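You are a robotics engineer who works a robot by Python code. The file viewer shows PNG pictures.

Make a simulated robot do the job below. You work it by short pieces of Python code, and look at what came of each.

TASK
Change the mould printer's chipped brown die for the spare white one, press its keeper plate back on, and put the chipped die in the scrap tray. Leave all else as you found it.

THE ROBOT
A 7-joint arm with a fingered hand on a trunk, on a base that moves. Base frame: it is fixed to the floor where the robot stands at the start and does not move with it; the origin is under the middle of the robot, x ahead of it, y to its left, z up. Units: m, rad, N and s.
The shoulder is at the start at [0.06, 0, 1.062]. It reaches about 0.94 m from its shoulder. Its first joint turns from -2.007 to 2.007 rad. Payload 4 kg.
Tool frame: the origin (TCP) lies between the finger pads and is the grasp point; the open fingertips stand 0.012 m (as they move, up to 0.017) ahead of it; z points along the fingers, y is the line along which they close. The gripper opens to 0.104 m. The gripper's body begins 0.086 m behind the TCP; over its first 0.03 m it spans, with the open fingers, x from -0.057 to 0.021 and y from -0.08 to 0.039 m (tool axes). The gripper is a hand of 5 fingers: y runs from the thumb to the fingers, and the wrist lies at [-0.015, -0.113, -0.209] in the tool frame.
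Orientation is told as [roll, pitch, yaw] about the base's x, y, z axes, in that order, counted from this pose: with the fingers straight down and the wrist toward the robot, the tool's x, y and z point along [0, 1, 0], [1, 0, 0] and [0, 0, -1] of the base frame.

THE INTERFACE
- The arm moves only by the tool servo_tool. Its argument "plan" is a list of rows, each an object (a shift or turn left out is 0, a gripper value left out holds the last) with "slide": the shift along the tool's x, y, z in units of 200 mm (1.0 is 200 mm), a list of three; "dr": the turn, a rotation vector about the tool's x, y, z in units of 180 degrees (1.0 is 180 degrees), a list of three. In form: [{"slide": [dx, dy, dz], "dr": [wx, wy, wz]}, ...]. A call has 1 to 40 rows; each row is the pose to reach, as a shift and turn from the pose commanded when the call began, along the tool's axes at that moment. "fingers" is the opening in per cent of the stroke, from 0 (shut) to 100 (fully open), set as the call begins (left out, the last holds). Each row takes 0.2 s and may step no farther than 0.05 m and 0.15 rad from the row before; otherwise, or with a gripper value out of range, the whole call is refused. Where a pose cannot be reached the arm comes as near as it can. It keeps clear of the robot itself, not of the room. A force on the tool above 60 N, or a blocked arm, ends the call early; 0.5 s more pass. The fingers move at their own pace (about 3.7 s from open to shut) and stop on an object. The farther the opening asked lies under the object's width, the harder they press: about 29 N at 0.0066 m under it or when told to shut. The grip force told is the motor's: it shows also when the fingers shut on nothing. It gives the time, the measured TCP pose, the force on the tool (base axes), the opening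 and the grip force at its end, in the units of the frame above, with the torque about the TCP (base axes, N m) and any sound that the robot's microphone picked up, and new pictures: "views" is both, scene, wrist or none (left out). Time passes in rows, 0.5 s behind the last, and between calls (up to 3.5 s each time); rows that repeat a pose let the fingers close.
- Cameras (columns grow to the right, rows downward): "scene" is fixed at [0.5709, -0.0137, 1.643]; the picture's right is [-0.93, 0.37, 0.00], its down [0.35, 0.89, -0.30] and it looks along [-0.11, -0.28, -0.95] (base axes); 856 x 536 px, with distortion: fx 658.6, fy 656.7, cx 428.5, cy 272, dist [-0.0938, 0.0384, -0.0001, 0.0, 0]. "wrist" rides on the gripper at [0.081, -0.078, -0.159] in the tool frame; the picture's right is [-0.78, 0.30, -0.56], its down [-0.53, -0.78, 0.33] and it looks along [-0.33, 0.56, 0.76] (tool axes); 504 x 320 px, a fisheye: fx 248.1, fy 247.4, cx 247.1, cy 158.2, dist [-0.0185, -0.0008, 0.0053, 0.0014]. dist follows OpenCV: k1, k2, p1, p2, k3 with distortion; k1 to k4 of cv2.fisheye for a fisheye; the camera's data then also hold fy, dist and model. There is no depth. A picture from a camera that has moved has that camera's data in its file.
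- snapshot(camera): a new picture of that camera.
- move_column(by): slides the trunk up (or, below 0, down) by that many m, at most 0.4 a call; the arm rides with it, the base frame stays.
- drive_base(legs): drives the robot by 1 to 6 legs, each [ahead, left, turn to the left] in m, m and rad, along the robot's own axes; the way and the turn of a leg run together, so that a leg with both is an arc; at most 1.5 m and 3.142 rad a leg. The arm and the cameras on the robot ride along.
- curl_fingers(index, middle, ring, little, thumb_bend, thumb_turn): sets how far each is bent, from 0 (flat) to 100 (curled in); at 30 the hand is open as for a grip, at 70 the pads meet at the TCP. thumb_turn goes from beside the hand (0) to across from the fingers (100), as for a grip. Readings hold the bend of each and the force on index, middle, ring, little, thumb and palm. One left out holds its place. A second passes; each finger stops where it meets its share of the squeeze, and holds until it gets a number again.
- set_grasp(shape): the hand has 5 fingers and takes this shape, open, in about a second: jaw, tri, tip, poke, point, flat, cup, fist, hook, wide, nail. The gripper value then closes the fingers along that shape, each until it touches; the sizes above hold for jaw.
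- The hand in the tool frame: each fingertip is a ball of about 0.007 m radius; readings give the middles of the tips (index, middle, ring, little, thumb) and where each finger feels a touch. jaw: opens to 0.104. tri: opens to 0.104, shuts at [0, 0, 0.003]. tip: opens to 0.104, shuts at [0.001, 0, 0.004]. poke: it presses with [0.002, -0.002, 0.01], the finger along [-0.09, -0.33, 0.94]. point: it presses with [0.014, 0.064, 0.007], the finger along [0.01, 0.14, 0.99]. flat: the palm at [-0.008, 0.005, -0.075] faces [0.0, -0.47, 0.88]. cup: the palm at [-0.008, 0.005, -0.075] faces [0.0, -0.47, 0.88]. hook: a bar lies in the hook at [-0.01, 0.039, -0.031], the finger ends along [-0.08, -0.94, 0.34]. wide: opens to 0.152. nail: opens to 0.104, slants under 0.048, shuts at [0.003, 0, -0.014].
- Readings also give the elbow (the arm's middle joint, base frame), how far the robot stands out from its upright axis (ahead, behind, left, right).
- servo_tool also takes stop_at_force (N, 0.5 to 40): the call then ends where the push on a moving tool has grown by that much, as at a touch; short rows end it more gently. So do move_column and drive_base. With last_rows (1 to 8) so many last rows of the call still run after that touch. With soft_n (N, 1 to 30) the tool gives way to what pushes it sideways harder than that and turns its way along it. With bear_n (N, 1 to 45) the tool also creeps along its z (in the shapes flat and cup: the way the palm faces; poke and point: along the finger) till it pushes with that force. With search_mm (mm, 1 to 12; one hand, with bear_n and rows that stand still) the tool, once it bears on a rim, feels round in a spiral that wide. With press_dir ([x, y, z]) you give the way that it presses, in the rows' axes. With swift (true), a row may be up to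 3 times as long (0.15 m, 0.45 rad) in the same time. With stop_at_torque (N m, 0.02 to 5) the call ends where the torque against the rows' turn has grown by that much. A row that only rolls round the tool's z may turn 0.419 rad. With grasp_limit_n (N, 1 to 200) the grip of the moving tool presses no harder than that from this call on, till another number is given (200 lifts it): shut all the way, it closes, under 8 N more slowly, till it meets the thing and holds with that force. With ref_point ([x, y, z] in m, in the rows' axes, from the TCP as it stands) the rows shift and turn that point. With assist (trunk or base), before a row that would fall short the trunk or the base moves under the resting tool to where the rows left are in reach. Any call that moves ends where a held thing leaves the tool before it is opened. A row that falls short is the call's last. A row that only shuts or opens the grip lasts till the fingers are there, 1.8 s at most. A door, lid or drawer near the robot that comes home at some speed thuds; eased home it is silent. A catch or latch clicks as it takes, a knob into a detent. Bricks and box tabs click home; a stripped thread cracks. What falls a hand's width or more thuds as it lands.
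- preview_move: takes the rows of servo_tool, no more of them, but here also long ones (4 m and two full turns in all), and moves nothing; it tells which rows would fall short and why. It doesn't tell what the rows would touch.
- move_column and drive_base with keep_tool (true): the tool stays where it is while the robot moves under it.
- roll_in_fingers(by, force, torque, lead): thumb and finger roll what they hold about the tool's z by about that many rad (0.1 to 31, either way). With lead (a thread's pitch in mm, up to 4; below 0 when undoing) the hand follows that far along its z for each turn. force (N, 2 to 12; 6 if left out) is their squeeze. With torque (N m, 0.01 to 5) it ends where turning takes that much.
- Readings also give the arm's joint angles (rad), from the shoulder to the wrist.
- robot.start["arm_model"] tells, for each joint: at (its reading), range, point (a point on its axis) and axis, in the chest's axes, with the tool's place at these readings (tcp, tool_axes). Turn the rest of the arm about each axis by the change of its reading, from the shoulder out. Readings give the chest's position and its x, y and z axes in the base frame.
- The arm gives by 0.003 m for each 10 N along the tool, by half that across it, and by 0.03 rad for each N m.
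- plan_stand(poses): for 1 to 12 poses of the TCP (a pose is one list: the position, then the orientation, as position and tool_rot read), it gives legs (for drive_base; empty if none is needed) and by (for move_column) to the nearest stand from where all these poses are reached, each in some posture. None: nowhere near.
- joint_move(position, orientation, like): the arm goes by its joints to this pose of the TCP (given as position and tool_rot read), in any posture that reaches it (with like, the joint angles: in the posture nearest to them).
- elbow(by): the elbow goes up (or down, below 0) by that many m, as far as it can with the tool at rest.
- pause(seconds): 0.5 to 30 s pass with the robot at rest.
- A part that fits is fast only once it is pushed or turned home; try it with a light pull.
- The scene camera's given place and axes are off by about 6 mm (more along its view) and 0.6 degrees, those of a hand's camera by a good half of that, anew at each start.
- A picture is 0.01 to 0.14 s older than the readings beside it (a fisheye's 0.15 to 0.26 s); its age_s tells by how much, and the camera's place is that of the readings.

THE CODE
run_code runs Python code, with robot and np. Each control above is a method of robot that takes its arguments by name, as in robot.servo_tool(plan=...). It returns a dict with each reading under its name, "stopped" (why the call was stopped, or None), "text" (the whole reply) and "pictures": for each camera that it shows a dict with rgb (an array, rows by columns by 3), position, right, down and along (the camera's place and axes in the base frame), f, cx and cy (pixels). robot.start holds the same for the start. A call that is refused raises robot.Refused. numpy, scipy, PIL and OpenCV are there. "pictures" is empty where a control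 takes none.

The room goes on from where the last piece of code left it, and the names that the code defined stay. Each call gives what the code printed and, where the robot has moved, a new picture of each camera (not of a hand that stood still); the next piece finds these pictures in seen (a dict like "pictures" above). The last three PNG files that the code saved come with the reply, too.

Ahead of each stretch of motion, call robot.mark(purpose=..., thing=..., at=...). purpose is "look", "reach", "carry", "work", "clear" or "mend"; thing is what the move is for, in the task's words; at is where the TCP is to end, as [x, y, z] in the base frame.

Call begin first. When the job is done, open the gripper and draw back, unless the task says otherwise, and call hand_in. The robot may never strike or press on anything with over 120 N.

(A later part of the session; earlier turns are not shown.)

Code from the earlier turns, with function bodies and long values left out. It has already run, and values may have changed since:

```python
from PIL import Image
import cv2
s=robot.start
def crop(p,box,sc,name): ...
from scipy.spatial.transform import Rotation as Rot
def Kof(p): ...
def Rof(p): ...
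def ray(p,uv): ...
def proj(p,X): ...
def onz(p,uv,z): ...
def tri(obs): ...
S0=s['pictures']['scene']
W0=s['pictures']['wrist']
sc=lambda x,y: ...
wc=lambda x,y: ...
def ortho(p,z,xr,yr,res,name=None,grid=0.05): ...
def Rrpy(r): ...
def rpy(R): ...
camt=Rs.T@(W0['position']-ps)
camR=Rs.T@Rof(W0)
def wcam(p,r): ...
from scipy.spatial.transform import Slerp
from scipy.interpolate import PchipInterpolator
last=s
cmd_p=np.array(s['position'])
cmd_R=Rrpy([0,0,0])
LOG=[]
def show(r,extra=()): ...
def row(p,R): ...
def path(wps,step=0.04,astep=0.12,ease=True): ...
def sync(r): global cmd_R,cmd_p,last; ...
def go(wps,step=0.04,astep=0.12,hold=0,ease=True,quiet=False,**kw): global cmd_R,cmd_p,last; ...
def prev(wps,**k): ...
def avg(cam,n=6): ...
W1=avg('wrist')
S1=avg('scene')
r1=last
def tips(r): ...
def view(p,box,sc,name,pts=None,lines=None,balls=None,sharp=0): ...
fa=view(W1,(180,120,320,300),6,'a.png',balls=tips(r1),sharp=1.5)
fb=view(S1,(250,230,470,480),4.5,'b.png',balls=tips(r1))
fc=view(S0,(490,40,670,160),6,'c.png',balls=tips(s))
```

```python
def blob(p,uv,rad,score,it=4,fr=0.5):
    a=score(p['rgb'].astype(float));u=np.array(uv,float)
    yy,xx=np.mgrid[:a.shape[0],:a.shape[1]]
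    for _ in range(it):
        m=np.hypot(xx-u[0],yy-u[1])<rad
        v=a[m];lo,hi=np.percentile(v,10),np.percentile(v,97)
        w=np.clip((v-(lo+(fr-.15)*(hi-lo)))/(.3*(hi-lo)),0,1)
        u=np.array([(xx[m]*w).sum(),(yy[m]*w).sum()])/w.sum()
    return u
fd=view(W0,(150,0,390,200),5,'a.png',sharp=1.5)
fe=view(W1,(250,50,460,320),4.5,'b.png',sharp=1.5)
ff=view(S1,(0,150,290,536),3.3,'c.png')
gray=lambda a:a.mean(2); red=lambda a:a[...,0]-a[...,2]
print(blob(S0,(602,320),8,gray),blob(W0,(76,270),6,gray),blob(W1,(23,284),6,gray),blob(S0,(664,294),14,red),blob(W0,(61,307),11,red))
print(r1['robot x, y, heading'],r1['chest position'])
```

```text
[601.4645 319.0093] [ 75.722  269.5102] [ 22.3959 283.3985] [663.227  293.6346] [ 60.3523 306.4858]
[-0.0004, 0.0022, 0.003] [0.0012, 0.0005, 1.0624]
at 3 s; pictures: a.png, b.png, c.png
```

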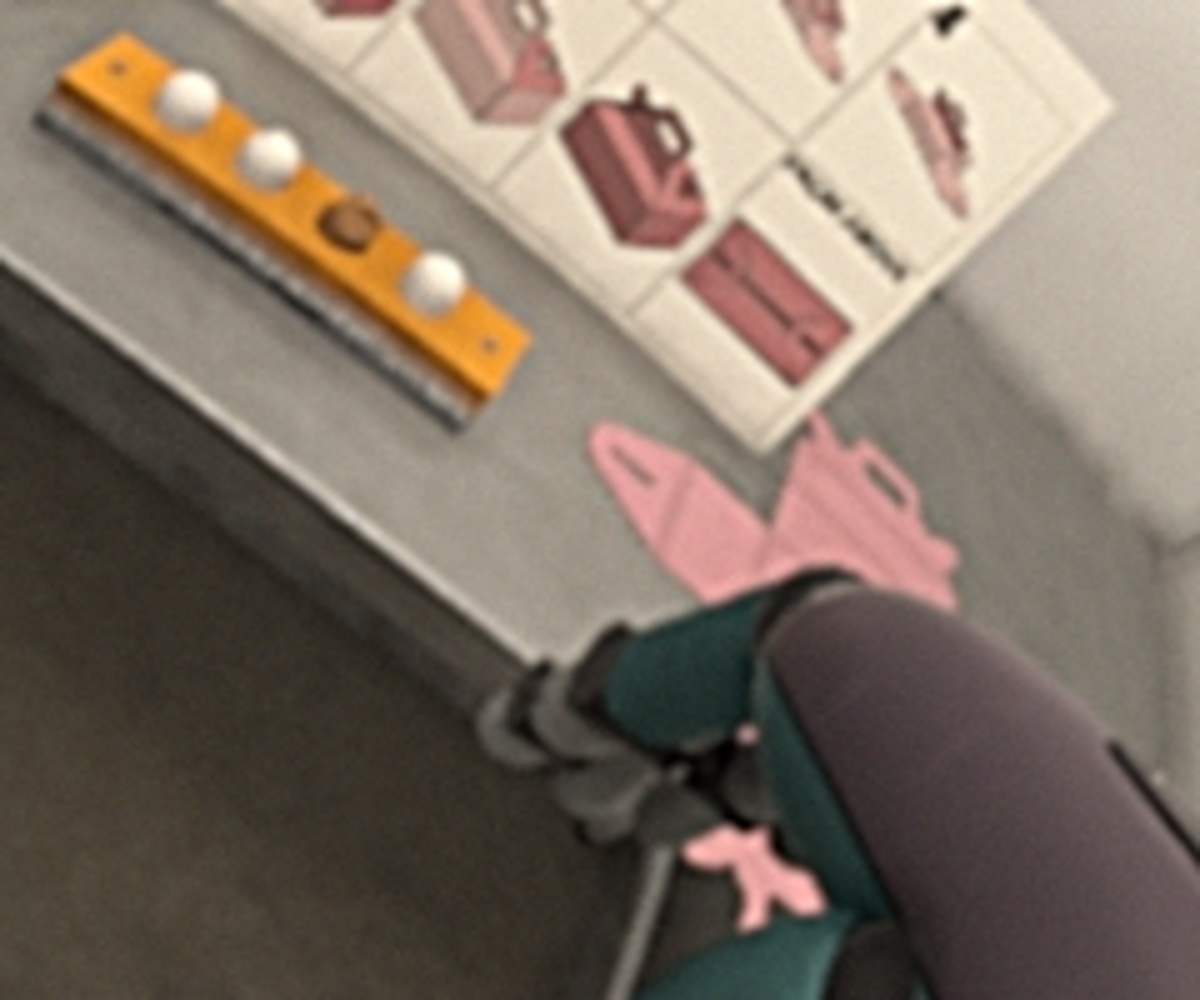

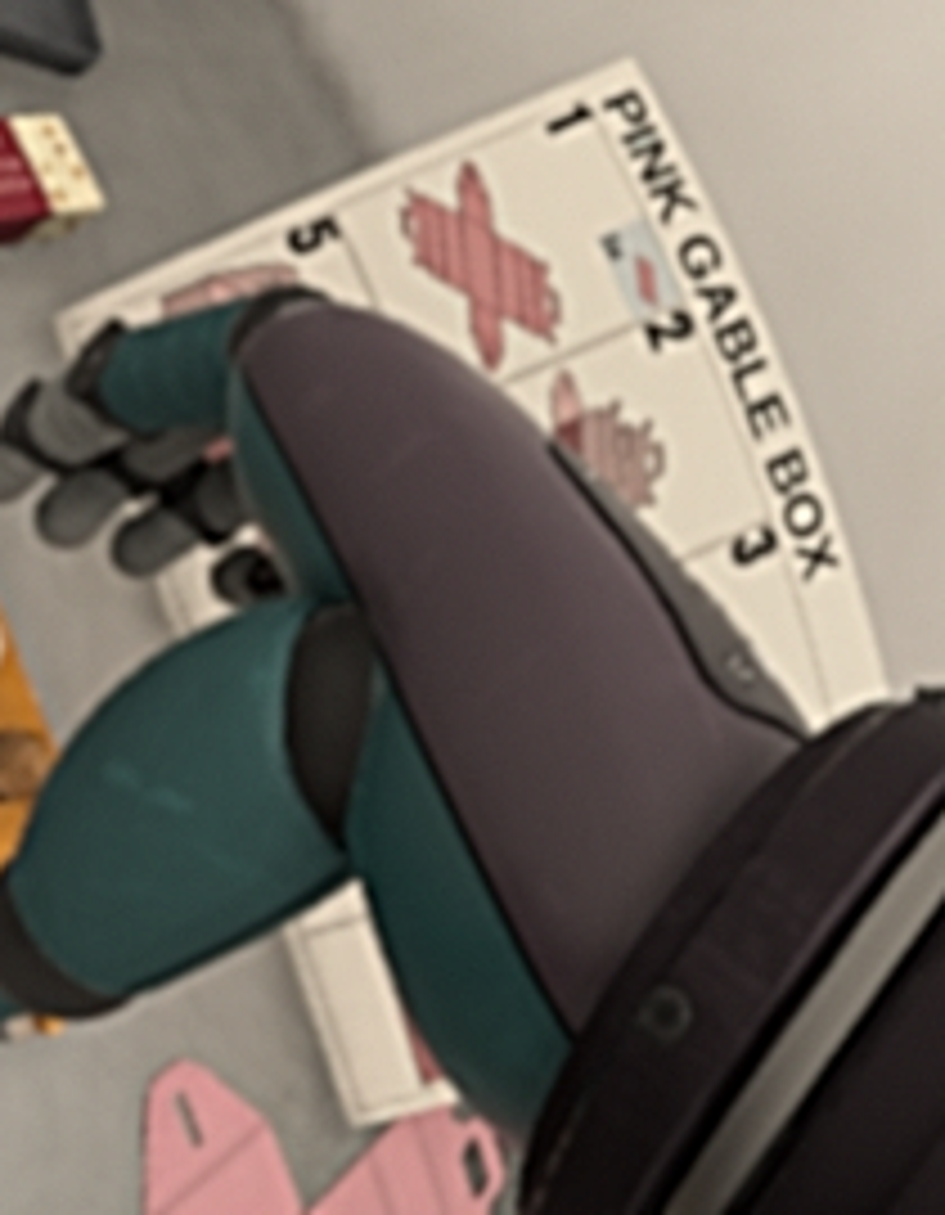

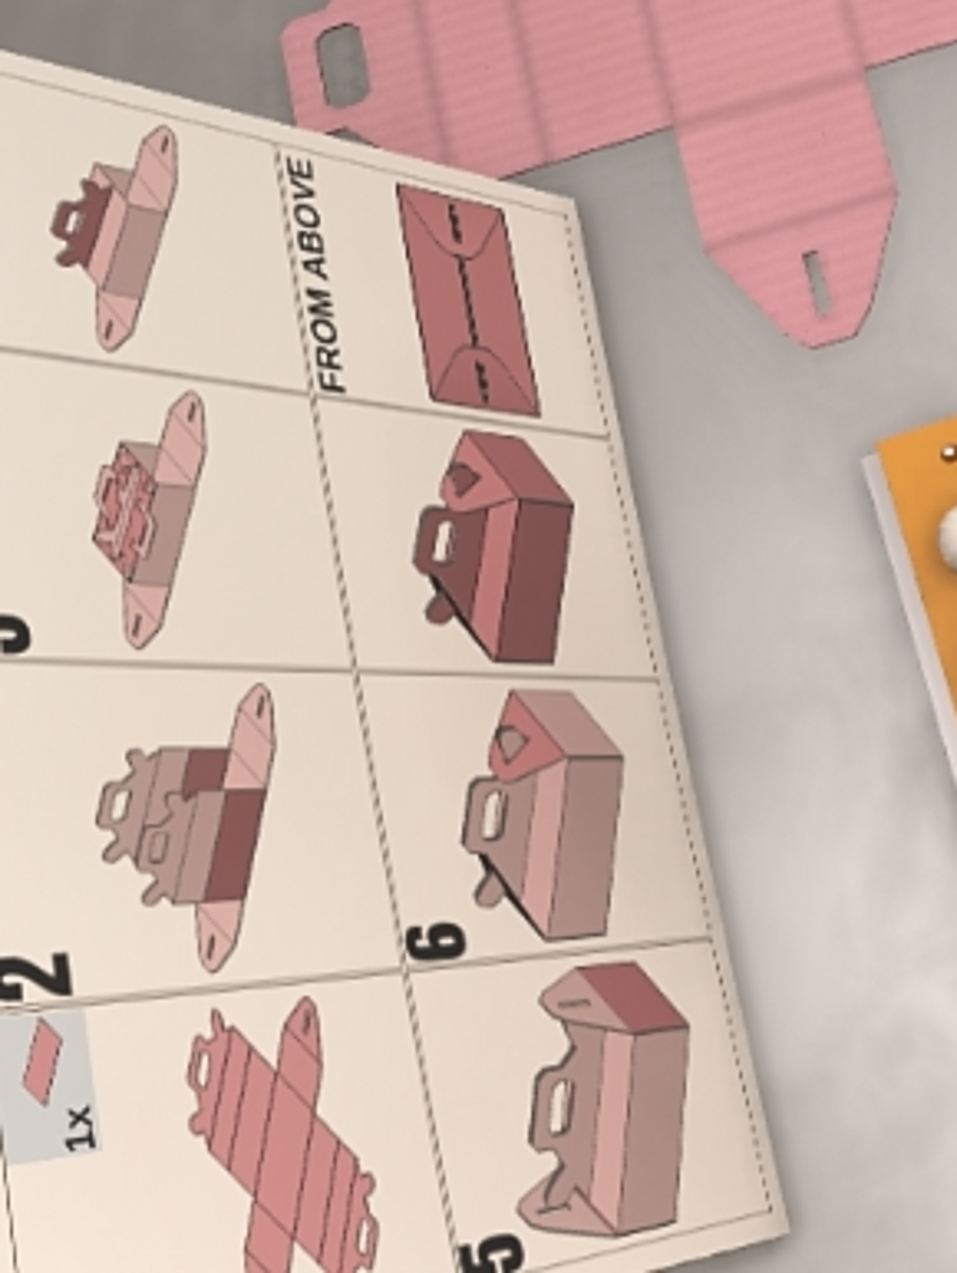

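```python
from scipy.optimize import least_squares
CAL=np.zeros(12)
def fix(p,c=None):
    c=CAL if c is None else c
    q=dict(p);e=c[6:] if p['model']=='fisheye' else c[:6]
    R=Rof(p);q['position']=p['position']+R@e[:3];M=R@Rot.from_rotvec(e[3:]).as_matrix()
    q['right'],q['down'],q['along']=M.T;return q
OBS={
'dowR':[(S1,fb(170,257)),(W0,fd(490,344))],
'dowL':[(S1,fb(396,990)),(W0,fd(119,66)),(W1,fa(246,159))],
'd1':[(S1,fb(205,374)),(W0,fd(434,284))],
'd3':[(S1,fb(301,690)),(W0,fd(269,158)),(W1,fa(369,439))],
'd4':[(S1,fb(353,854)),(W0,fd(188,100)),(W1,fa(304,280))],
'nR':[(S1,fb(247,186)),(W0,fd(493,394))],
'fR':[(S1,fb(71,243)),(W0,fd(532,337))],
'nL':[(S1,fb(507,1006)),(W0,fd(59,77)),(W1,fa(146,135))],
'fL':[(S1,fb(318,1075)),(W0,fd(124,31)),(W1,fa(302,97))],
'slot':[(S1,ff(818,284)),(W0,fd(635,467)),(W1,fe(189,1119))],
'handle':[(S1,ff(343,66)),(W0,fd(885,486)),(W1,fe(476,1169))],
'bR':[(S1,ff(574,197)),(W0,fd(762,455)),(W1,fe(354,1127))],
'bL':[(S1,ff(789,1231)),(W1,fe(54,318))],
'x34':[(S1,ff(314,397)),(W0,fd(793,143))],
'x23':[(S1,ff(355,671)),(W0,fd(655,15))],
'r1':[(S1,ff(397,184)),(W0,fd(853,326))],
'r2':[(S1,ff(502,209)),(W0,fd(797,388))],
'r3':[(S1,ff(540,416)),(W0,fd(681,274))],
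'icon':[(S1,ff(43,1062)),(W1,fe(647,281))],
'five':[(S1,ff(492,1258)),(W1,fe(314,235))],
'led':[(S0,(601.46,319.0)),(W0,(75.72,269.5)),(W1,(22.4,283.4))],
'stop':[(S0,(663.2,293.6)),(W0,(60.35,306.5))],
}
t0,t1=tips(s),tips(r1)
KN=[(S0,fc(255,597),t0[0],1.5),(S0,fc(824,364),t0[4],1.5),(W1,fa(421,207),t1[0],1.2),(W1,fa(514,268),t1[1],1.2),(W1,fa(613,309),t1[2],1.2),(W1,fa(745,355),t1[3],1.5),(W1,fa(226,875),t1[4],2)]
def BA(verbose=True):
    global CAL,PT
    names=list(OBS)
    x0=np.concatenate([CAL]+[tri([(fix(p),u) for p,u in OBS[n]])[0] for n in names])
    sig=np.array([.005,.005,.008,.008,.008,.008,.003,.003,.004,.005,.005,.005])
    def res(x):
        c=x[:12];o=[c/sig];cache={}
        def F(p):
            if id(p) not in cache: cache[id(p)]=fix(p,c)
            return cache[id(p)]
        for i,n in enumerate(names):
            for p,u in OBS[n]: o.append((proj(F(p),x[12+3*i:15+3*i])[0]-u)/0.5)
        for p,u,X,sg in KN: o.append((proj(F(p),X)[0]-u)/sg)
        return np.concatenate(o)
    R=least_squares(res,x0,loss='soft_l1',x_scale=.01);CAL=R.x[:12]
    sd=np.sqrt(np.diag(np.linalg.inv(R.jac.T@R.jac)))
    PT={n:R.x[12+3*i:15+3*i] for i,n in enumerate(names)}
    print('CAL',CAL,'cost',R.cost)
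    if verbose:
        for i,n in enumerate(names): print(n,PT[n],sd[12+3*i:15+3*i],[ (proj(fix(p),PT[n])[0]-u).round(1).tolist() for p,u in OBS[n]])
        print([(proj(fix(p),X)[0]-u).round(1).tolist() for p,u,X,_ in KN])
BA()
```

```text
CAL [ 0.0068 -0.0026 -0.0028  0.0045  0.0064 -0.0059  0.0037  0.0006  0.003
  0.001   0.0002  0.0016] cost 9.208195694439283
dowR [ 0.638  -0.2944  0.8488] [0.0024 0.0016 0.0029] [[0.0, 0.1], [0.1, 0.0]]
dowL [ 0.6449 -0.0816  0.8499] [0.0024 0.0009 0.003 ] [[0.0, 0.0], [-0.1, -0.1], [0.0, 0.1]]
d1 [ 0.6387 -0.2567  0.8555] [0.0024 0.0014 0.0029] [[-0.1, -0.1], [-0.3, -0.1]]
d3 [ 0.6419 -0.1645  0.8552] [0.0023 0.001  0.003 ] [[0.0, -0.2], [-0.3, 0.3], [0.2, -0.3]]
d4 [ 0.6432 -0.1185  0.8554] [0.0024 0.001  0.003 ] [[-0.0, -0.2], [-0.3, 0.3], [0.2, -0.4]]
nR [ 0.6111 -0.3067  0.8482] [0.0022 0.0016 0.0028] [[0.0, 0.1], [0.1, 0.0]]
fR [ 0.663  -0.3092  0.8481] [0.0025 0.0017 0.003 ] [[-0.1, -0.1], [-0.3, -0.1]]
nL [ 0.6195 -0.0672  0.8469] [0.0022 0.0009 0.0031] [[0.1, 0.2], [0.3, -0.2], [-0.2, 0.3]]
fL [ 0.6711 -0.0683  0.85  ] [0.0025 0.001  0.0031] [[0.0, 0.1], [0.4, -0.1], [-0.2, 0.1]]
slot [ 0.669  -0.3927  0.8213] [0.0027 0.0022 0.003 ] [[-0.1, -0.2], [-0.5, -0.2], [-0.0, 0.0]]
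handle [ 0.833  -0.5658  0.82  ] [0.0038 0.0034 0.0034] [[0.0, -0.1], [0.1, -0.1], [-0.2, -0.2]]
bR [ 0.753  -0.4653  0.8245] [0.0032 0.0027 0.0031] [[0.0, 0.3], [0.3, 0.0], [0.0, 0.3]]
bL [ 0.7858 -0.0454  0.8252] [0.0033 0.0012 0.0036] [[0.1, 0.1], [0.1, 0.1]]
x34 [ 0.8294 -0.3596  0.9461] [0.0035 0.0021 0.003 ] [[0.0, 0.1], [0.2, 0.1]]
x23 [ 0.8373 -0.2597  0.9474] [0.0035 0.0017 0.0031] [[0.1, 0.1], [0.3, 0.1]]
r1 [ 0.7972 -0.453   0.9028] [0.0033 0.0026 0.0032] [[0.0, 0.1], [0.4, 0.1]]
r2 [ 0.7731 -0.452   0.8603] [0.0033 0.0026 0.0032] [[-0.0, -0.1], [-0.3, -0.1]]
r3 [ 0.7797 -0.3614  0.8621] [0.0032 0.0021 0.0032] [[-0.0, -0.1], [-0.3, -0.1]]
icon [ 0.9062 -0.1498  1.0473] [0.0037 0.0013 0.0024] [[0.0, 0.0], [0.1, 0.1]]
five [ 0.8468 -0.0662  0.9346] [0.0035 0.0013 0.0029] [[-0.0, -0.0], [-0.1, -0.1]]
led [ 0.0741 -0.1851  0.2441] [0.003  0.0025 0.0137] [[-0.0, 0.1], [0.1, -0.0], [-0.1, 0.1]]
stop [-0.0809 -0.1856  0.2483] [0.0054 0.0029 0.0174] [[0.0, 0.0], [0.1, -0.0]]
[[0.9, -0.7], [-1.0, 0.7], [0.8, 0.2], [0.0, 0.3], [-0.2, -0.6], [-0.9, -0.4], [0.7, 1.1]]
at 3 s; pictures: none, as the robot has not moved
```

```python
YAW=-0.0324
robot.mark(purpose='reach',thing='keeper plate',at=[0.641,-0.187,0.847])
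r=robot.set_grasp(shape='tri');print(r['fingertips'])
r=go([((0.62,-0.185,0.95),(0,0,0.1)),((0.641,-0.187,0.89),(0,0,YAW))],fingers=72)
print(r['fingertips'])
W2=avg('wrist');S2=avg('scene');r2=r
fg=view(fix(W2),(90,30,400,320),4,'a.png',balls=tips(r2),pts=np.array(list(PT.values())[:12]),sharp=1.5)
```

```text
[[0.0078, 0.0572, 0.003], [-0.0099, 0.0592, 0.0041], [-0.0243, -0.007, -0.0515], [-0.0354, -0.0091, -0.0557], [0.0001, -0.0584, 0.0023]]
stopped None; time_s 5.9; position [0.6416, -0.1875, 0.8923]; tool_rot [-0.002, 0.0, -0.03]; contact_force [-0.4, 0.5, 0.3]; ft_torque [-0.02, 0.04, -0.01]; finger_gap 0.0767; gripper_force 0.0; finger forces [0.0, 0.0, 0.1, 0.1, 0.0, 0.0]; {"joints allow a turn about the tool's z of": [2.618, -1.92]}
   err [ 0.0006 -0.0005  0.0023]
[[0.0093, 0.0438, 0.0039], [-0.0084, 0.0442, 0.004], [-0.0254, -0.0072, -0.0539], [-0.036, -0.0078, -0.0609], [-0.0002, -0.0454, 0.0027]]
at 6 s; pictures: scene, wrist, a.png
```

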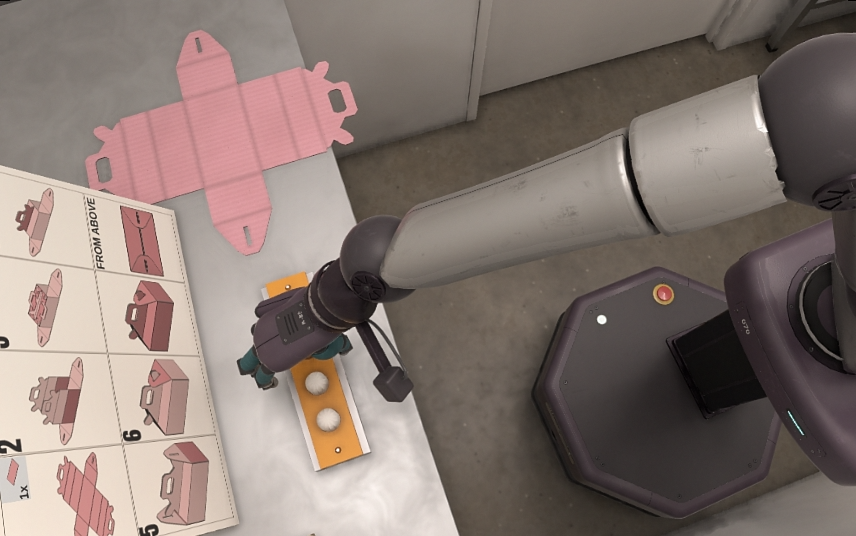

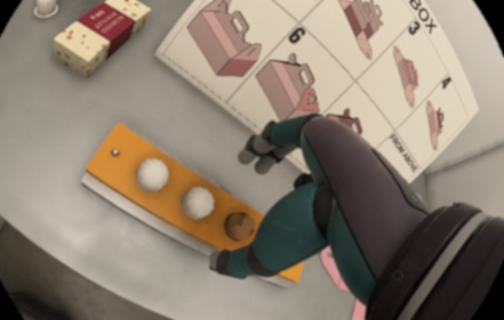

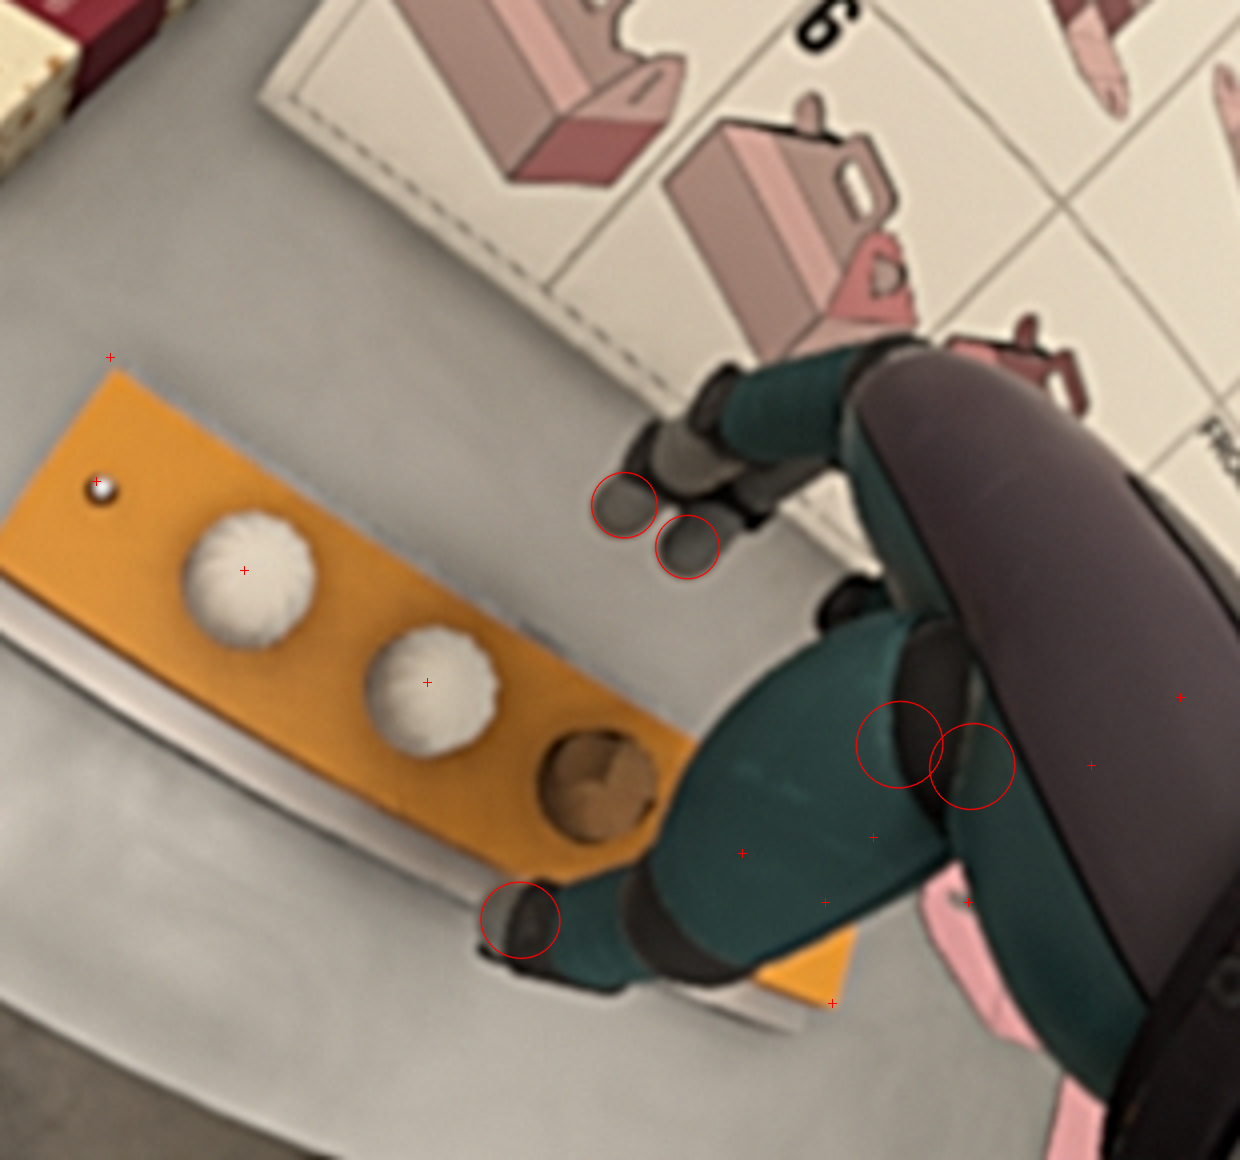

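```python
q=robot.snapshot(camera='wrist');print(q.keys(),q.get('position'),q.get('time_s'))
def tcp_of(W):
    R=Rof(W)@camR.T;return W['position']-R@camt,rpy(R)
print(tcp_of(W2))
fh=view(fix(W2),(70,110,180,230),9,'a.png',sharp=1.5)
fi=view(fix(W2),(20,0,170,90),7,'b.png',sharp=1.5)
```

```text
dict_keys(['stopped', 'text', 'taken', 'pictures']) None None
(array([ 0.6431, -0.187 ,  0.892 ]), array([-0.0026, -0.004 , -0.0296]))
at 6 s; pictures: a.png, b.png
```

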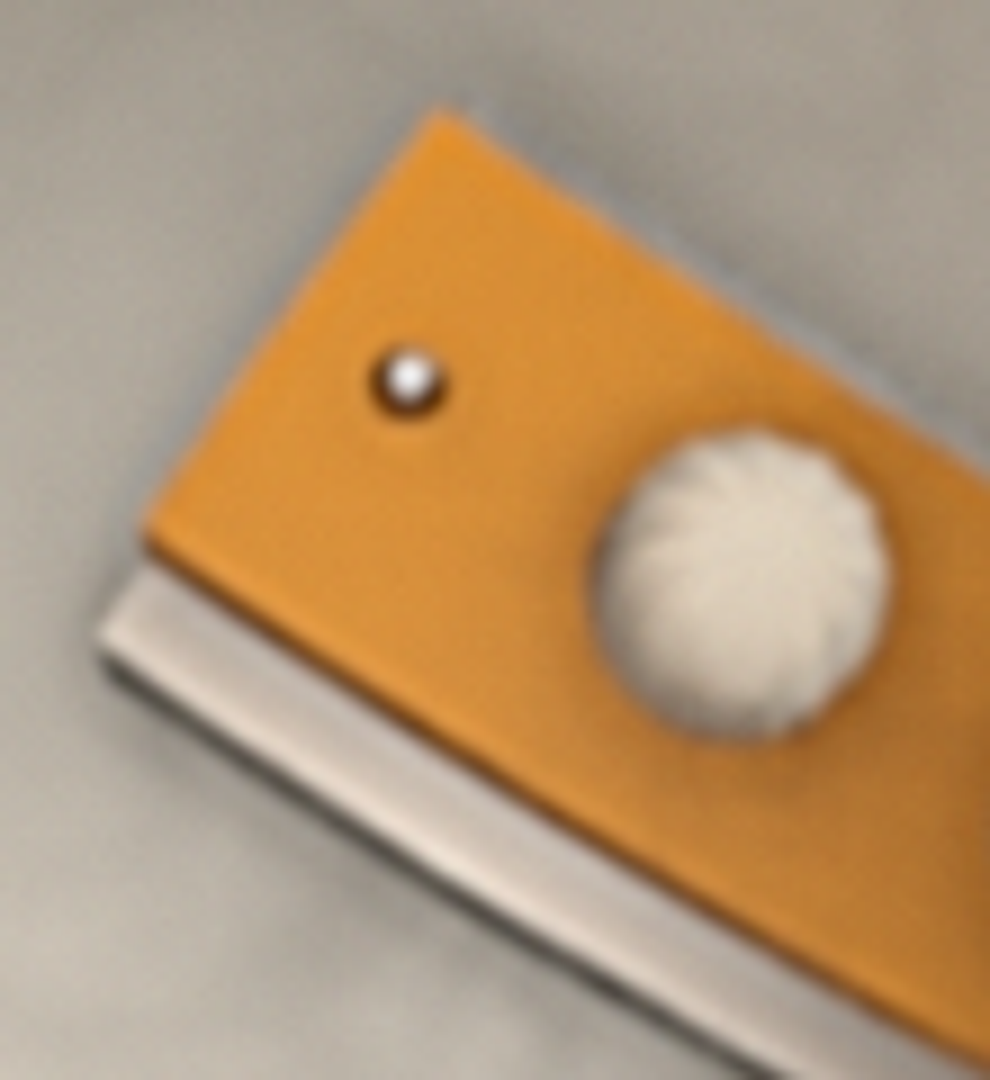

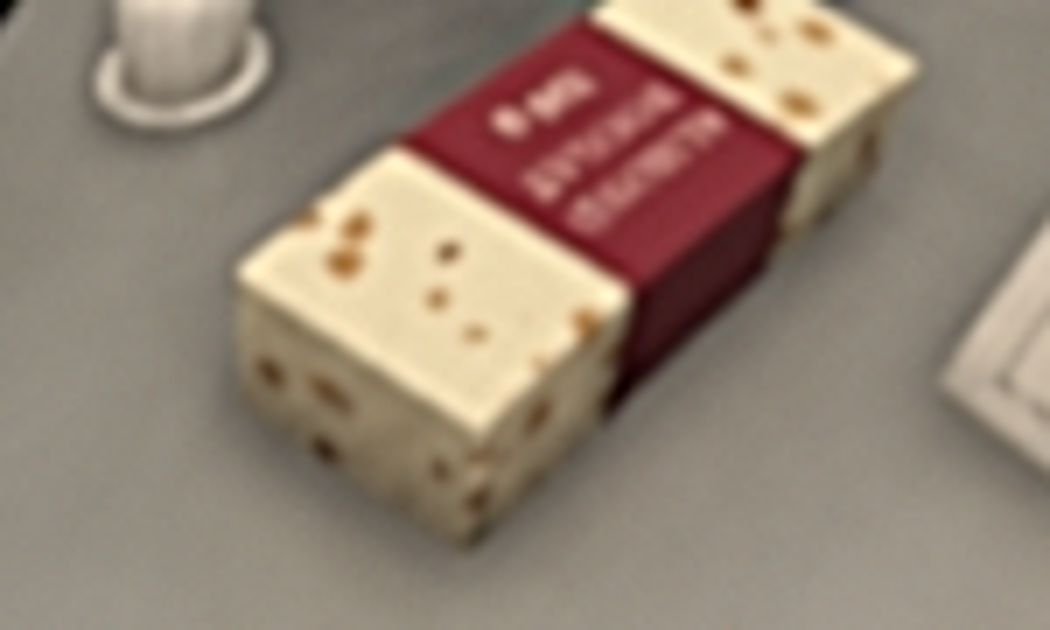

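```python
for n,u in {'dowL':fh(408,383),'d4':fh(740,586),'d3':fg(432,691),'nL':fh(141,530),'fL':fh(441,101),'nR':fg(836,1010),'bL':fi(940,380),'x23':fg(1062,207)}.items(): OBS[n].append((W2,u))
OBS['baseNL']=[(S1,fb(544,997)),(W2,fh(94,637))]
OBS['baseNR']=[(S1,fb(282,188)),(W2,fg(800,1029))]
OBS['six']=[(S1,ff(436,942)),(W2,fg(828,22))]
OBS['p5']=[(S1,ff(689,1027)),(W2,fg(510,180))]
OBS['p6']=[(S1,ff(607,934)),(W2,fg(664,184))]
f1=lambda x,y:(170+(x+.5)/7-.5,(y+.5)/7-.5)
OBS['noug1']=[(W1,f1(420,712)),(W2,fi(478,430))]
OBS['noug2']=[(W1,f1(725,668)),(W2,fi(922,64))]
OBS['spare']=[(W1,f1(351,400)),(W2,fi(183,70))]
t2=tips(r2);KN+=[(W2,fg(624,505),t2[0],1.2),(W2,fg(688,547),t2[1],1.2)]
BA()
ey=PT['dowL']-PT['dowR'];print(np.linalg.norm(ey),np.arctan2(-ey[0],ey[1]),(PT['dowL']+PT['dowR'])/2,(PT['nL']+PT['nR']+PT['fL']+PT['fR'])/4)
```

```text
CAL [ 0.0065 -0.003  -0.0007  0.0053  0.009  -0.0025  0.0033 -0.0001  0.0011
 -0.002   0.0008  0.0036] cost 17.226719229885234
dowR [ 0.6351 -0.2945  0.8509] [0.001  0.0011 0.0021] [[0.0, 0.1], [0.1, 0.0]]
dowL [ 0.6428 -0.0826  0.8522] [0.0009 0.0006 0.0018] [[0.1, 0.1], [0.0, -0.1], [0.1, 0.3], [0.0, -0.0]]
d1 [ 0.636  -0.257   0.8576] [0.001  0.001  0.0021] [[-0.1, -0.1], [-0.3, -0.1]]
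d3 [ 0.6395 -0.1651  0.8572] [0.0009 0.0007 0.0018] [[0.2, -0.1], [-0.3, 0.3], [0.1, -0.1], [0.2, -0.1]]
d4 [ 0.6409 -0.1193  0.8575] [0.0009 0.0006 0.0019] [[0.2, -0.1], [-0.3, 0.3], [0.1, -0.2], [0.1, -0.1]]
nR [ 0.608  -0.3066  0.8506] [0.0008 0.0011 0.0016] [[0.3, -0.0], [0.1, 0.1], [0.0, -0.2]]
fR [ 0.66   -0.3093  0.8502] [0.0011 0.0012 0.0022] [[-0.1, -0.1], [-0.3, -0.1]]
nL [ 0.6177 -0.0679  0.8493] [0.0009 0.0007 0.002 ] [[0.1, 0.6], [0.3, -0.4], [-0.0, 0.2], [0.1, 0.2]]
fL [ 0.669  -0.0697  0.8524] [0.0011 0.0006 0.0019] [[-0.0, 0.2], [0.6, -0.1], [0.0, 0.3], [-0.2, 0.1]]
slot [ 0.6655 -0.3923  0.824 ] [0.0012 0.0014 0.0023] [[-0.1, -0.3], [-0.5, -0.3], [-0.1, 0.0]]
handle [ 0.8278 -0.5649  0.8228] [0.0018 0.0024 0.0028] [[-0.0, -0.2], [0.1, -0.2], [-0.4, -0.2]]
bR [ 0.7487 -0.4648  0.8272] [0.0014 0.0017 0.0023] [[-0.0, 0.2], [0.4, -0.1], [-0.1, 0.3]]
bL [ 0.7828 -0.0471  0.8283] [0.0015 0.0007 0.0021] [[0.2, 0.2], [0.2, 0.1], [0.1, 0.1]]
x34 [ 0.8254 -0.36    0.9478] [0.0016 0.0016 0.0024] [[0.0, 0.1], [0.1, 0.1]]
x23 [ 0.8346 -0.2619  0.9461] [0.0014 0.0012 0.0016] [[0.1, -0.1], [0.1, 1.0], [-0.1, -0.6]]
r1 [ 0.793  -0.4528  0.9046] [0.0015 0.0019 0.0025] [[0.0, 0.1], [0.3, 0.1]]
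r2 [ 0.7689 -0.4517  0.8624] [0.0015 0.0018 0.0026] [[-0.0, -0.1], [-0.3, -0.1]]
r3 [ 0.7758 -0.3616  0.8641] [0.0015 0.0015 0.0025] [[-0.0, -0.1], [-0.3, -0.1]]
icon [ 0.9022 -0.1513  1.0492] [0.0019 0.001  0.0018] [[0.0, 0.1], [0.2, 0.2]]
five [ 0.8435 -0.0681  0.9369] [0.0017 0.0008 0.0021] [[0.0, 0.0], [0.1, 0.1]]
led [ 0.0729 -0.1839  0.2482] [0.0028 0.0016 0.0101] [[-0.0, 0.1], [0.2, -0.0], [-0.1, 0.0]]
stop [-0.0817 -0.1838  0.2523] [0.0048 0.0019 0.0132] [[0.1, 0.0], [0.1, -0.1]]
baseNL [ 0.6083 -0.0678  0.8426] [0.0009 0.0007 0.0031] [[-0.1, -0.0], [-0.1, 0.0]]
baseNR [ 0.6007 -0.3069  0.8381] [0.0011 0.0018 0.0025] [[-0.6, 0.3], [-0.0, 0.7]]
six [ 0.8355 -0.1689  0.9352] [0.0015 0.0009 0.0015] [[-0.0, -0.0], [-0.0, -0.0]]
p5 [ 0.7893 -0.1261  0.8513] [0.0015 0.0009 0.0021] [[-0.2, -0.4], [-0.4, -0.2]]
p6 [ 0.8003 -0.163   0.876 ] [0.0015 0.0009 0.0018] [[-0.0, -0.2], [-0.1, -0.1]]
noug1 [0.7151 0.0031 0.8372] [0.0051 0.0035 0.0069] [[0.0, -0.2], [0.1, 0.1]]
noug2 [0.8835 0.0189 0.8071] [0.068  0.0265 0.0528] [[0.2, 0.0], [-0.1, 0.1]]
spare [0.7615 0.1296 0.8167] [0.006  0.0067 0.007 ] [[-0.3, 0.4], [0.0, -0.3]]
[[-0.7, -0.5], [-2.5, 0.5], [1.0, 0.3], [0.1, 0.3], [-0.2, -0.7], [-1.1, -0.6], [1.6, 0.3], [0.3, 0.1], [-0.1, -0.1]]
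0.2120438783317973 -0.036147680712126304 [ 0.639  -0.1886  0.8515] [ 0.6387 -0.1884  0.8507]
at 6 s; pictures: none, as the robot has not moved
```

```python
YAW=-0.035
cmd_p=np.array([0.6422,-0.1873,0.8921]);cmd_R=Rrpy([-0.002,-0.002,-0.030])
robot.mark(purpose='reach',thing='keeper plate',at=[0.639,-0.1885,0.848])
r=go([((0.639,-0.1885,0.868),(0,0,YAW))],step=0.008,fingers=57)
print(r['fingertips'])
r=go([((0.639,-0.1885,0.845),None)],step=0.003,stop_at_force=2.0)
print(r['text'])
W3=avg('wrist');r3=r
fg=view(fix(W3),(40,60,340,300),4,'a.png',balls=tips(r3),pts=np.array(list(PT.values())[:12]),sharp=1.5)
```

```text
stopped None; time_s 7.4; position [0.6369, -0.1886, 0.8657]; tool_rot [0.0, 0.002, -0.039]; contact_force [0.3, -0.4, 0.3]; ft_torque [0.0, -0.01, -0.01]; finger_gap 0.0587; gripper_force 0.2; finger forces [0.0, 0.0, 0.1, 0.0, 0.0, 0.1]; {"joints allow a turn about the tool's z of": [2.618, -1.92]}
   err [-0.0021 -0.0001 -0.0023]
[[0.0091, 0.0373, 0.0045], [-0.0085, 0.0369, 0.004], [-0.0254, -0.0072, -0.0539], [-0.0358, -0.0079, -0.0624], [-0.0003, -0.0366, 0.0025]]
stopped stopped in row 8: the force on the tool changed by as much as was asked; the commanded pose now lies on the row's line, as far along as the tool got; time_s 9.5; position [0.6372, -0.1875, 0.8513]; tool_rot [0.0, 0.001, -0.039]; contact_force [0.6, -0.5, -0.1]; ft_torque [-0.03, -0.02, -0.05]; finger_gap 0.0593; gripper_force 0.0; finger forces [0.0, 0.4, 0.1, 0.0, 0.0, 0.1]; {'touch': [None, [-0.0125, 0.0364, 0.0118], None, None, None], "joints allow a turn about the tool's z of": [2.618, -1.92], 'stopped in row 8': "the force on the tool changed by as much as was asked; the commanded pose now lies on the row's line, as far along as the tool got"}
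   err [0. 0. 0.]
time_s: 9.5
position: [0.6372, -0.1875, 0.8513]
tool_rot: [0.0, 0.001, -0.039]
contact_force: [0.6, -0.5, -0.1]
ft_torque: [-0.03, -0.02, -0.05]
finger_gap: 0.0593
gripper_force: 0.0
shape: tri
bend: [47.0, 47.0, 95.0, 96.0, 47.0, 100.0]
finger forces: [0.0, 0.4, 0.1, 0.0, 0.0, 0.1]
fingertips: [[0.0091, 0.0373, 0.0045], [-0.0081, 0.037, 0.0043], [-0.0254, -0.0072, -0.0539], [-0.0358, -0.0079, -0.0624], [-0.0003, -0.0366, 0.0025]]
touch: [-, [-0.0125, 0.0364, 0.0118], -, -, -]
joint angles: [0.52, 0.81, 0.166, 1.539, 0.55, 0.229, -0.904]
elbow: [0.2778, -0.1285, 1.3047]
joints allow a turn about the tool's z of: [2.618, -1.92]
trunk travel left (down, up): [-0.642, 0.348]
robot x, y, heading: [-0.0004, 0.0022, 0.003]
stands out: [0.706, 0.276, 0.276, 0.276]
chest position: [0.0017, 0.0005, 1.0623]
chest axes: [[1.0, 0.0, -0.0017], [0.0, 1.0, 0.0002], [0.0017, -0.0002, 1.0]]
stopped in row 8: the force on the tool changed by as much as was asked; the commanded pose now lies on the row's line, as far along as the tool got
at 9 s; pictures: scene, wrist, a.png
```

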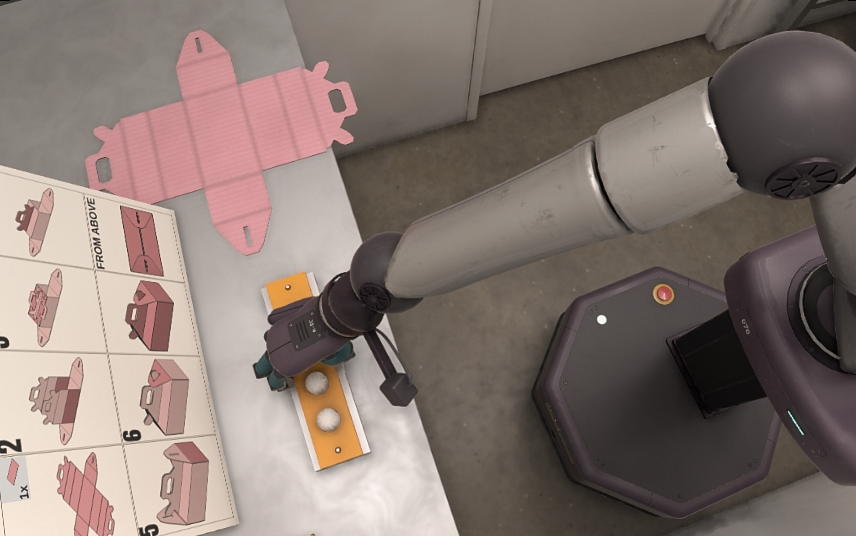

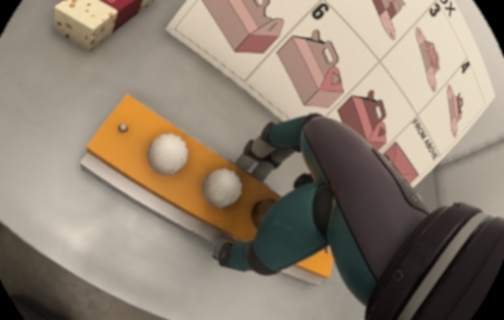

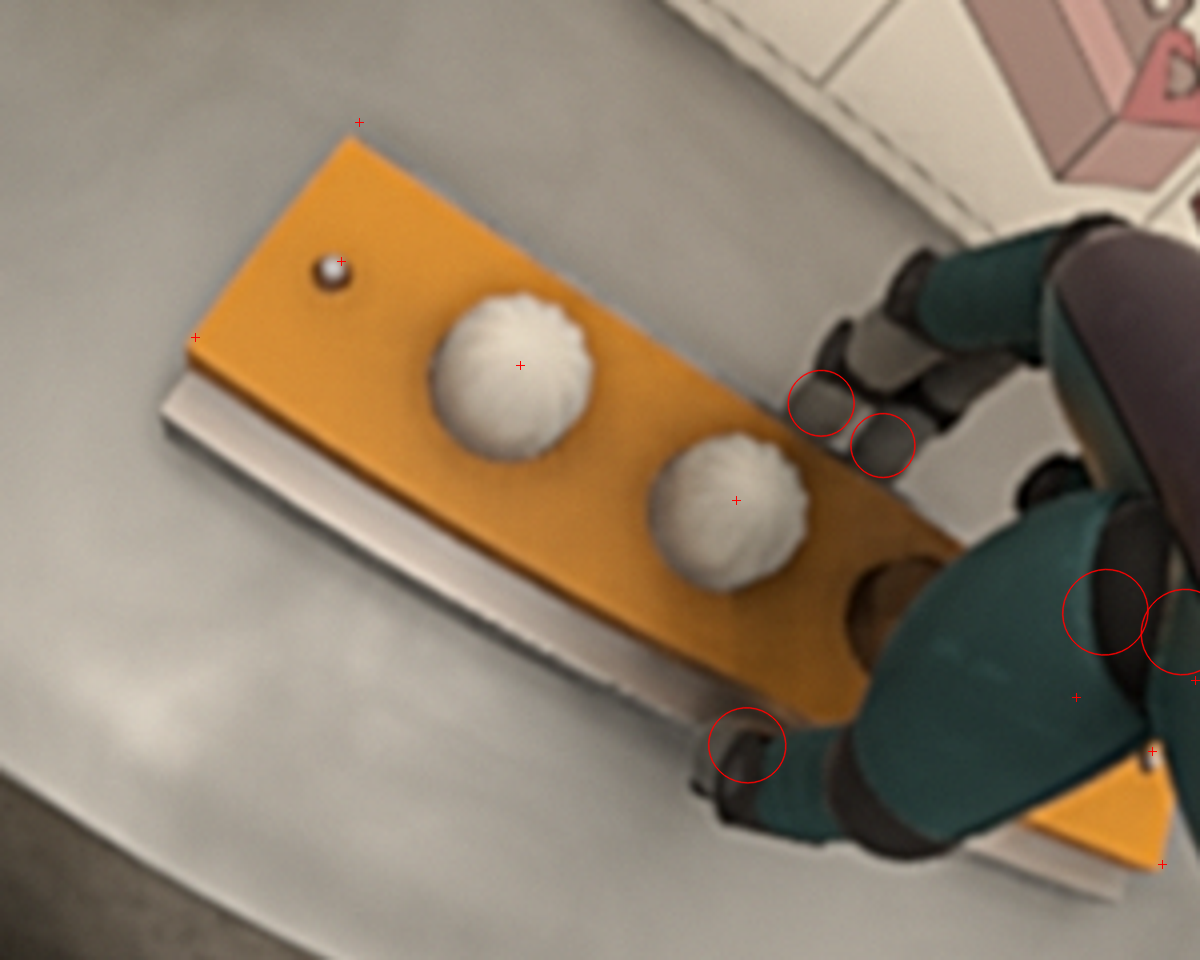

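```python
for n,u in {'dowL':fg(332,272),'d4':fg(511,378),'d3':fg(728,513),'nL':fg(185,348),'fL':fg(350,133),'nR':fg(1159,873),'dowR':fg(1153,758),'baseNL':fg(159,411),'baseNR':fg(1115,899),'p5':None}.items():
    if u is not None: OBS[n].append((W3,u))
OBS['p6b']=[(S1,ff(623,757)),(W3,fg(1056,177))]
OBS['x12b']=[(S1,ff(709,939)),(W3,fg(822,84))]
DP={}
def fix(p,c=None,dp=None):
    c=CAL if c is None else c
    q=dict(p);R=Rof(p);pos=p['position']
    if p['model']=='fisheye':
        e=c[6:];dp=DP.get(id(p)) if dp is None else dp
        if dp is not None:
            t=tcp_of(p)[0];D=Rot.from_rotvec(dp[3:]).as_matrix();pos=t+dp[:3]+D@(pos-t);R=D@R
    else: e=c[:6]
    q['position']=pos+R@e[:3];M=R@Rot.from_rotvec(e[3:]).as_matrix()
    q['right'],q['down'],q['along']=M.T;return q
camt=np.array([0.081,-0.078,-0.1587])
def toolcam(W,c=None):
    q=dict(W);q['position']=camt;q['right'],q['down'],q['along']=camR.T;return fix(q,c,np.zeros(6))
KT=[(fa(421,207),r1['fingertips'][0],1.2),(fa(514,268),r1['fingertips'][1],1.2),(fa(613,309),r1['fingertips'][2],1.2),(fa(745,355),r1['fingertips'][3],1.5),(fa(226,875),r1['fingertips'][4],2)]
KN=KN[:2]
def BA(verbose=True,only=None):
    global CAL,PT
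    names=list(OBS);ws=list({id(p):p for n in names for p,u in OBS[n] if p['model']=='fisheye'})
    k=12+6*len(ws)
    x0=np.concatenate([CAL,np.zeros(6*len(ws))]+[tri([(fix(p),u) for p,u in OBS[n]])[0] for n in names])
    sig=np.array([.005,.005,.008,.008,.008,.008,.003,.003,.004,.005,.005,.005]+[.0007,.0007,.0007,.003,.003,.003]*len(ws))
    def res(x):
        c=x[:12];o=[x[:k]/sig];cache={}
        def F(p):
            if id(p) not in cache:
                j=ws.index(id(p)) if id(p) in ws else None
                cache[id(p)]=fix(p,c,None if j is None else x[12+6*j:18+6*j])
            return cache[id(p)]
        P={n:x[k+3*i:k+3+3*i] for i,n in enumerate(names)}
        for n in names:
            for p,u in OBS[n]: o.append((proj(F(p),P[n])[0]-u)/0.5)
        for p,u,X,sg in KN: o.append((proj(F(p),X)[0]-u)/sg)
        tc=toolcam(W1,c)
        for u,X,sg in KT: o.append((proj(tc,X)[0]-u)/sg)
        o.append(np.array([P['nL'][2]-P['nR'][2],P['fL'][2]-P['nR'][2],P['fR'][2]-P['nR'][2],P['baseNL'][2]-.8395,P['baseNR'][2]-.8395])/.0008)
        return np.concatenate(o)
    R=least_squares(res,x0,loss='soft_l1',x_scale=.01);CAL=R.x[:12]
    for j,w in enumerate(ws): DP[w]=R.x[12+6*j:18+6*j];print('dp',DP[w])
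    sd=np.sqrt(np.diag(np.linalg.inv(R.jac.T@R.jac)))
    PT={n:R.x[k+3*i:k+3+3*i] for i,n in enumerate(names)}
    print('CAL',CAL,'cost',R.cost)
    for i,n in enumerate(names):
        if only is None or n in only: print(n,PT[n],sd[k+3*i:k+3+3*i],[ (proj(fix(p),PT[n])[0]-u).round(1).tolist() for p,u in OBS[n]])
BA(only=list(OBS)[:12]+['baseNL','baseNR','spare'])
print(tcp_of(W3))
ey=PT['dowL']-PT['dowR'];print(np.linalg.norm(ey),np.arctan2(-ey[0],ey[1]),(PT['dowL']+PT['dowR'])/2,(PT['nL']+PT['nR']+PT['fL']+PT['fR'])/4)
```

```text
dp [ 0.0001 -0.0001 -0.     -0.0008 -0.0007 -0.0011]
dp [ 0.0012 -0.      0.0006 -0.0002  0.0002 -0.0005]
dp [ 0.0001 -0.0004 -0.0002  0.0002  0.0013 -0.0009]
dp [-0.001   0.0003 -0.     -0.      0.0002  0.002 ]
CAL [ 0.0075 -0.0014 -0.0007  0.0061  0.0076 -0.0066  0.0024 -0.0014  0.0021
 -0.0015  0.0002 -0.0001] cost 21.87470430414708
dowR [ 0.6358 -0.2928  0.8518] [0.0013 0.0013 0.0016] [[-0.1, -0.0], [0.4, -0.4], [-0.2, 0.2]]
dowL [ 0.6426 -0.0813  0.8512] [0.0014 0.0009 0.0017] [[0.1, 0.0], [-0.1, -0.1], [0.1, 0.2], [0.1, -0.1], [-0.0, -0.0]]
d1 [ 0.6365 -0.2556  0.857 ] [0.0014 0.0012 0.002 ] [[-0.1, -0.1], [-0.2, -0.1]]
d3 [ 0.6395 -0.1638  0.8561] [0.0014 0.0009 0.0017] [[0.3, -0.2], [-0.4, 0.5], [0.1, -0.1], [0.0, 0.0], [0.1, -0.3]]
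d4 [ 0.6408 -0.118   0.8564] [0.0014 0.0009 0.0018] [[0.2, -0.2], [-0.4, 0.4], [0.0, -0.1], [0.1, -0.1], [0.0, -0.1]]
nR [ 0.6087 -0.3053  0.8502] [0.0012 0.0012 0.0013] [[0.3, -0.1], [0.2, 0.1], [-0.0, -0.1], [-0.1, -0.2]]
fR [ 0.6606 -0.3076  0.8501] [0.0014 0.0013 0.0015] [[-0.0, -0.1], [-0.2, -0.2]]
nL [ 0.617  -0.0669  0.8498] [0.0013 0.0009 0.0015] [[0.2, 0.2], [0.4, -0.8], [0.1, 0.0], [-0.1, 0.0], [0.1, 0.1]]
fL [ 0.6691 -0.0681  0.8505] [0.0015 0.001  0.0014] [[-0.2, 0.2], [0.4, 0.1], [-0.1, 0.3], [-0.1, 0.1], [-0.1, -0.0]]
slot [ 0.6666 -0.391   0.8231] [0.0016 0.0016 0.0022] [[-0.1, -0.3], [-0.5, -0.1], [-0.0, -0.1]]
handle [ 0.8298 -0.5633  0.8218] [0.0023 0.0025 0.0028] [[0.0, -0.2], [0.0, -0.1], [-0.3, -0.4]]
bR [ 0.7502 -0.4633  0.8262] [0.0019 0.0019 0.0024] [[0.0, 0.2], [0.4, 0.0], [-0.0, 0.2]]
baseNL [ 0.6083 -0.0665  0.8396] [0.0012 0.001  0.0008] [[-0.2, 0.1], [0.0, 0.2], [-0.1, -0.0]]
baseNR [ 0.6013 -0.3043  0.839 ] [0.0012 0.0014 0.0009] [[-0.3, 0.9], [-0.1, 0.7], [0.5, 0.0]]
spare [0.7573 0.1282 0.8185] [0.0066 0.0073 0.0076] [[-0.3, 0.4], [0.0, -0.3]]
(array([ 0.6365, -0.1864,  0.8494]), array([-0.0001, -0.0039, -0.0387]))
0.2116380546263613 -0.0320239240972547 [ 0.6392 -0.1871  0.8515] [ 0.6389 -0.187   0.8502]
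at 9 s; pictures: none, as the robot has not moved
```

```python
cmd_p=np.array([0.6364,-0.187,0.8505]);cmd_R=Rrpy([0,0,-0.038])
G_p=np.array([0.639,-0.187,0.8502]);G_r=(0,-0.02,-0.034)
robot.mark(purpose='reach',thing='keeper plate',at=G_p.tolist())
r=go([(G_p,G_r)],hold=4,fingers=35)
print(r['fingertips'])
W4=avg('wrist');r4=r;print(tcp_of(W4))
fg=view(fix(W4),(40,60,340,300),4,'a.png',balls=tips(r4),pts=np.array(list(PT.values())[:12]),sharp=1.5)
```

```text
stopped None; time_s 11.0; position [0.6398, -0.1882, 0.8515]; tool_rot [0.002, -0.015, -0.029]; contact_force [-0.5, -1.3, -0.7]; ft_torque [0.02, 0.05, -0.01]; finger_gap 0.0411; gripper_force 22.7; finger forces [12.1, 12.2, 0.1, 0.0, 25.9, 0.0]; {'mean force': [-0.66, 0.08, 0.03], 'touch': [[0.0079, 0.0265, 0.0045], [-0.0092, 0.0274, 0.0041], None, None, [-0.0001, -0.0245, 0.0029]], "joints allow a turn about the tool's z of": [2.793, -1.92]}
   err [ 0.0008 -0.0012  0.0013]
[[0.0081, 0.0312, 0.0038], [-0.0093, 0.0306, 0.0036], [-0.0247, -0.006, -0.065], [-0.0363, -0.0068, -0.0701], [0.0006, -0.0292, 0.0031]]
(array([ 0.6393, -0.1872,  0.8509]), array([ 0.0016, -0.018 , -0.0293]))
at 11 s; pictures: scene, wrist, a.png
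```

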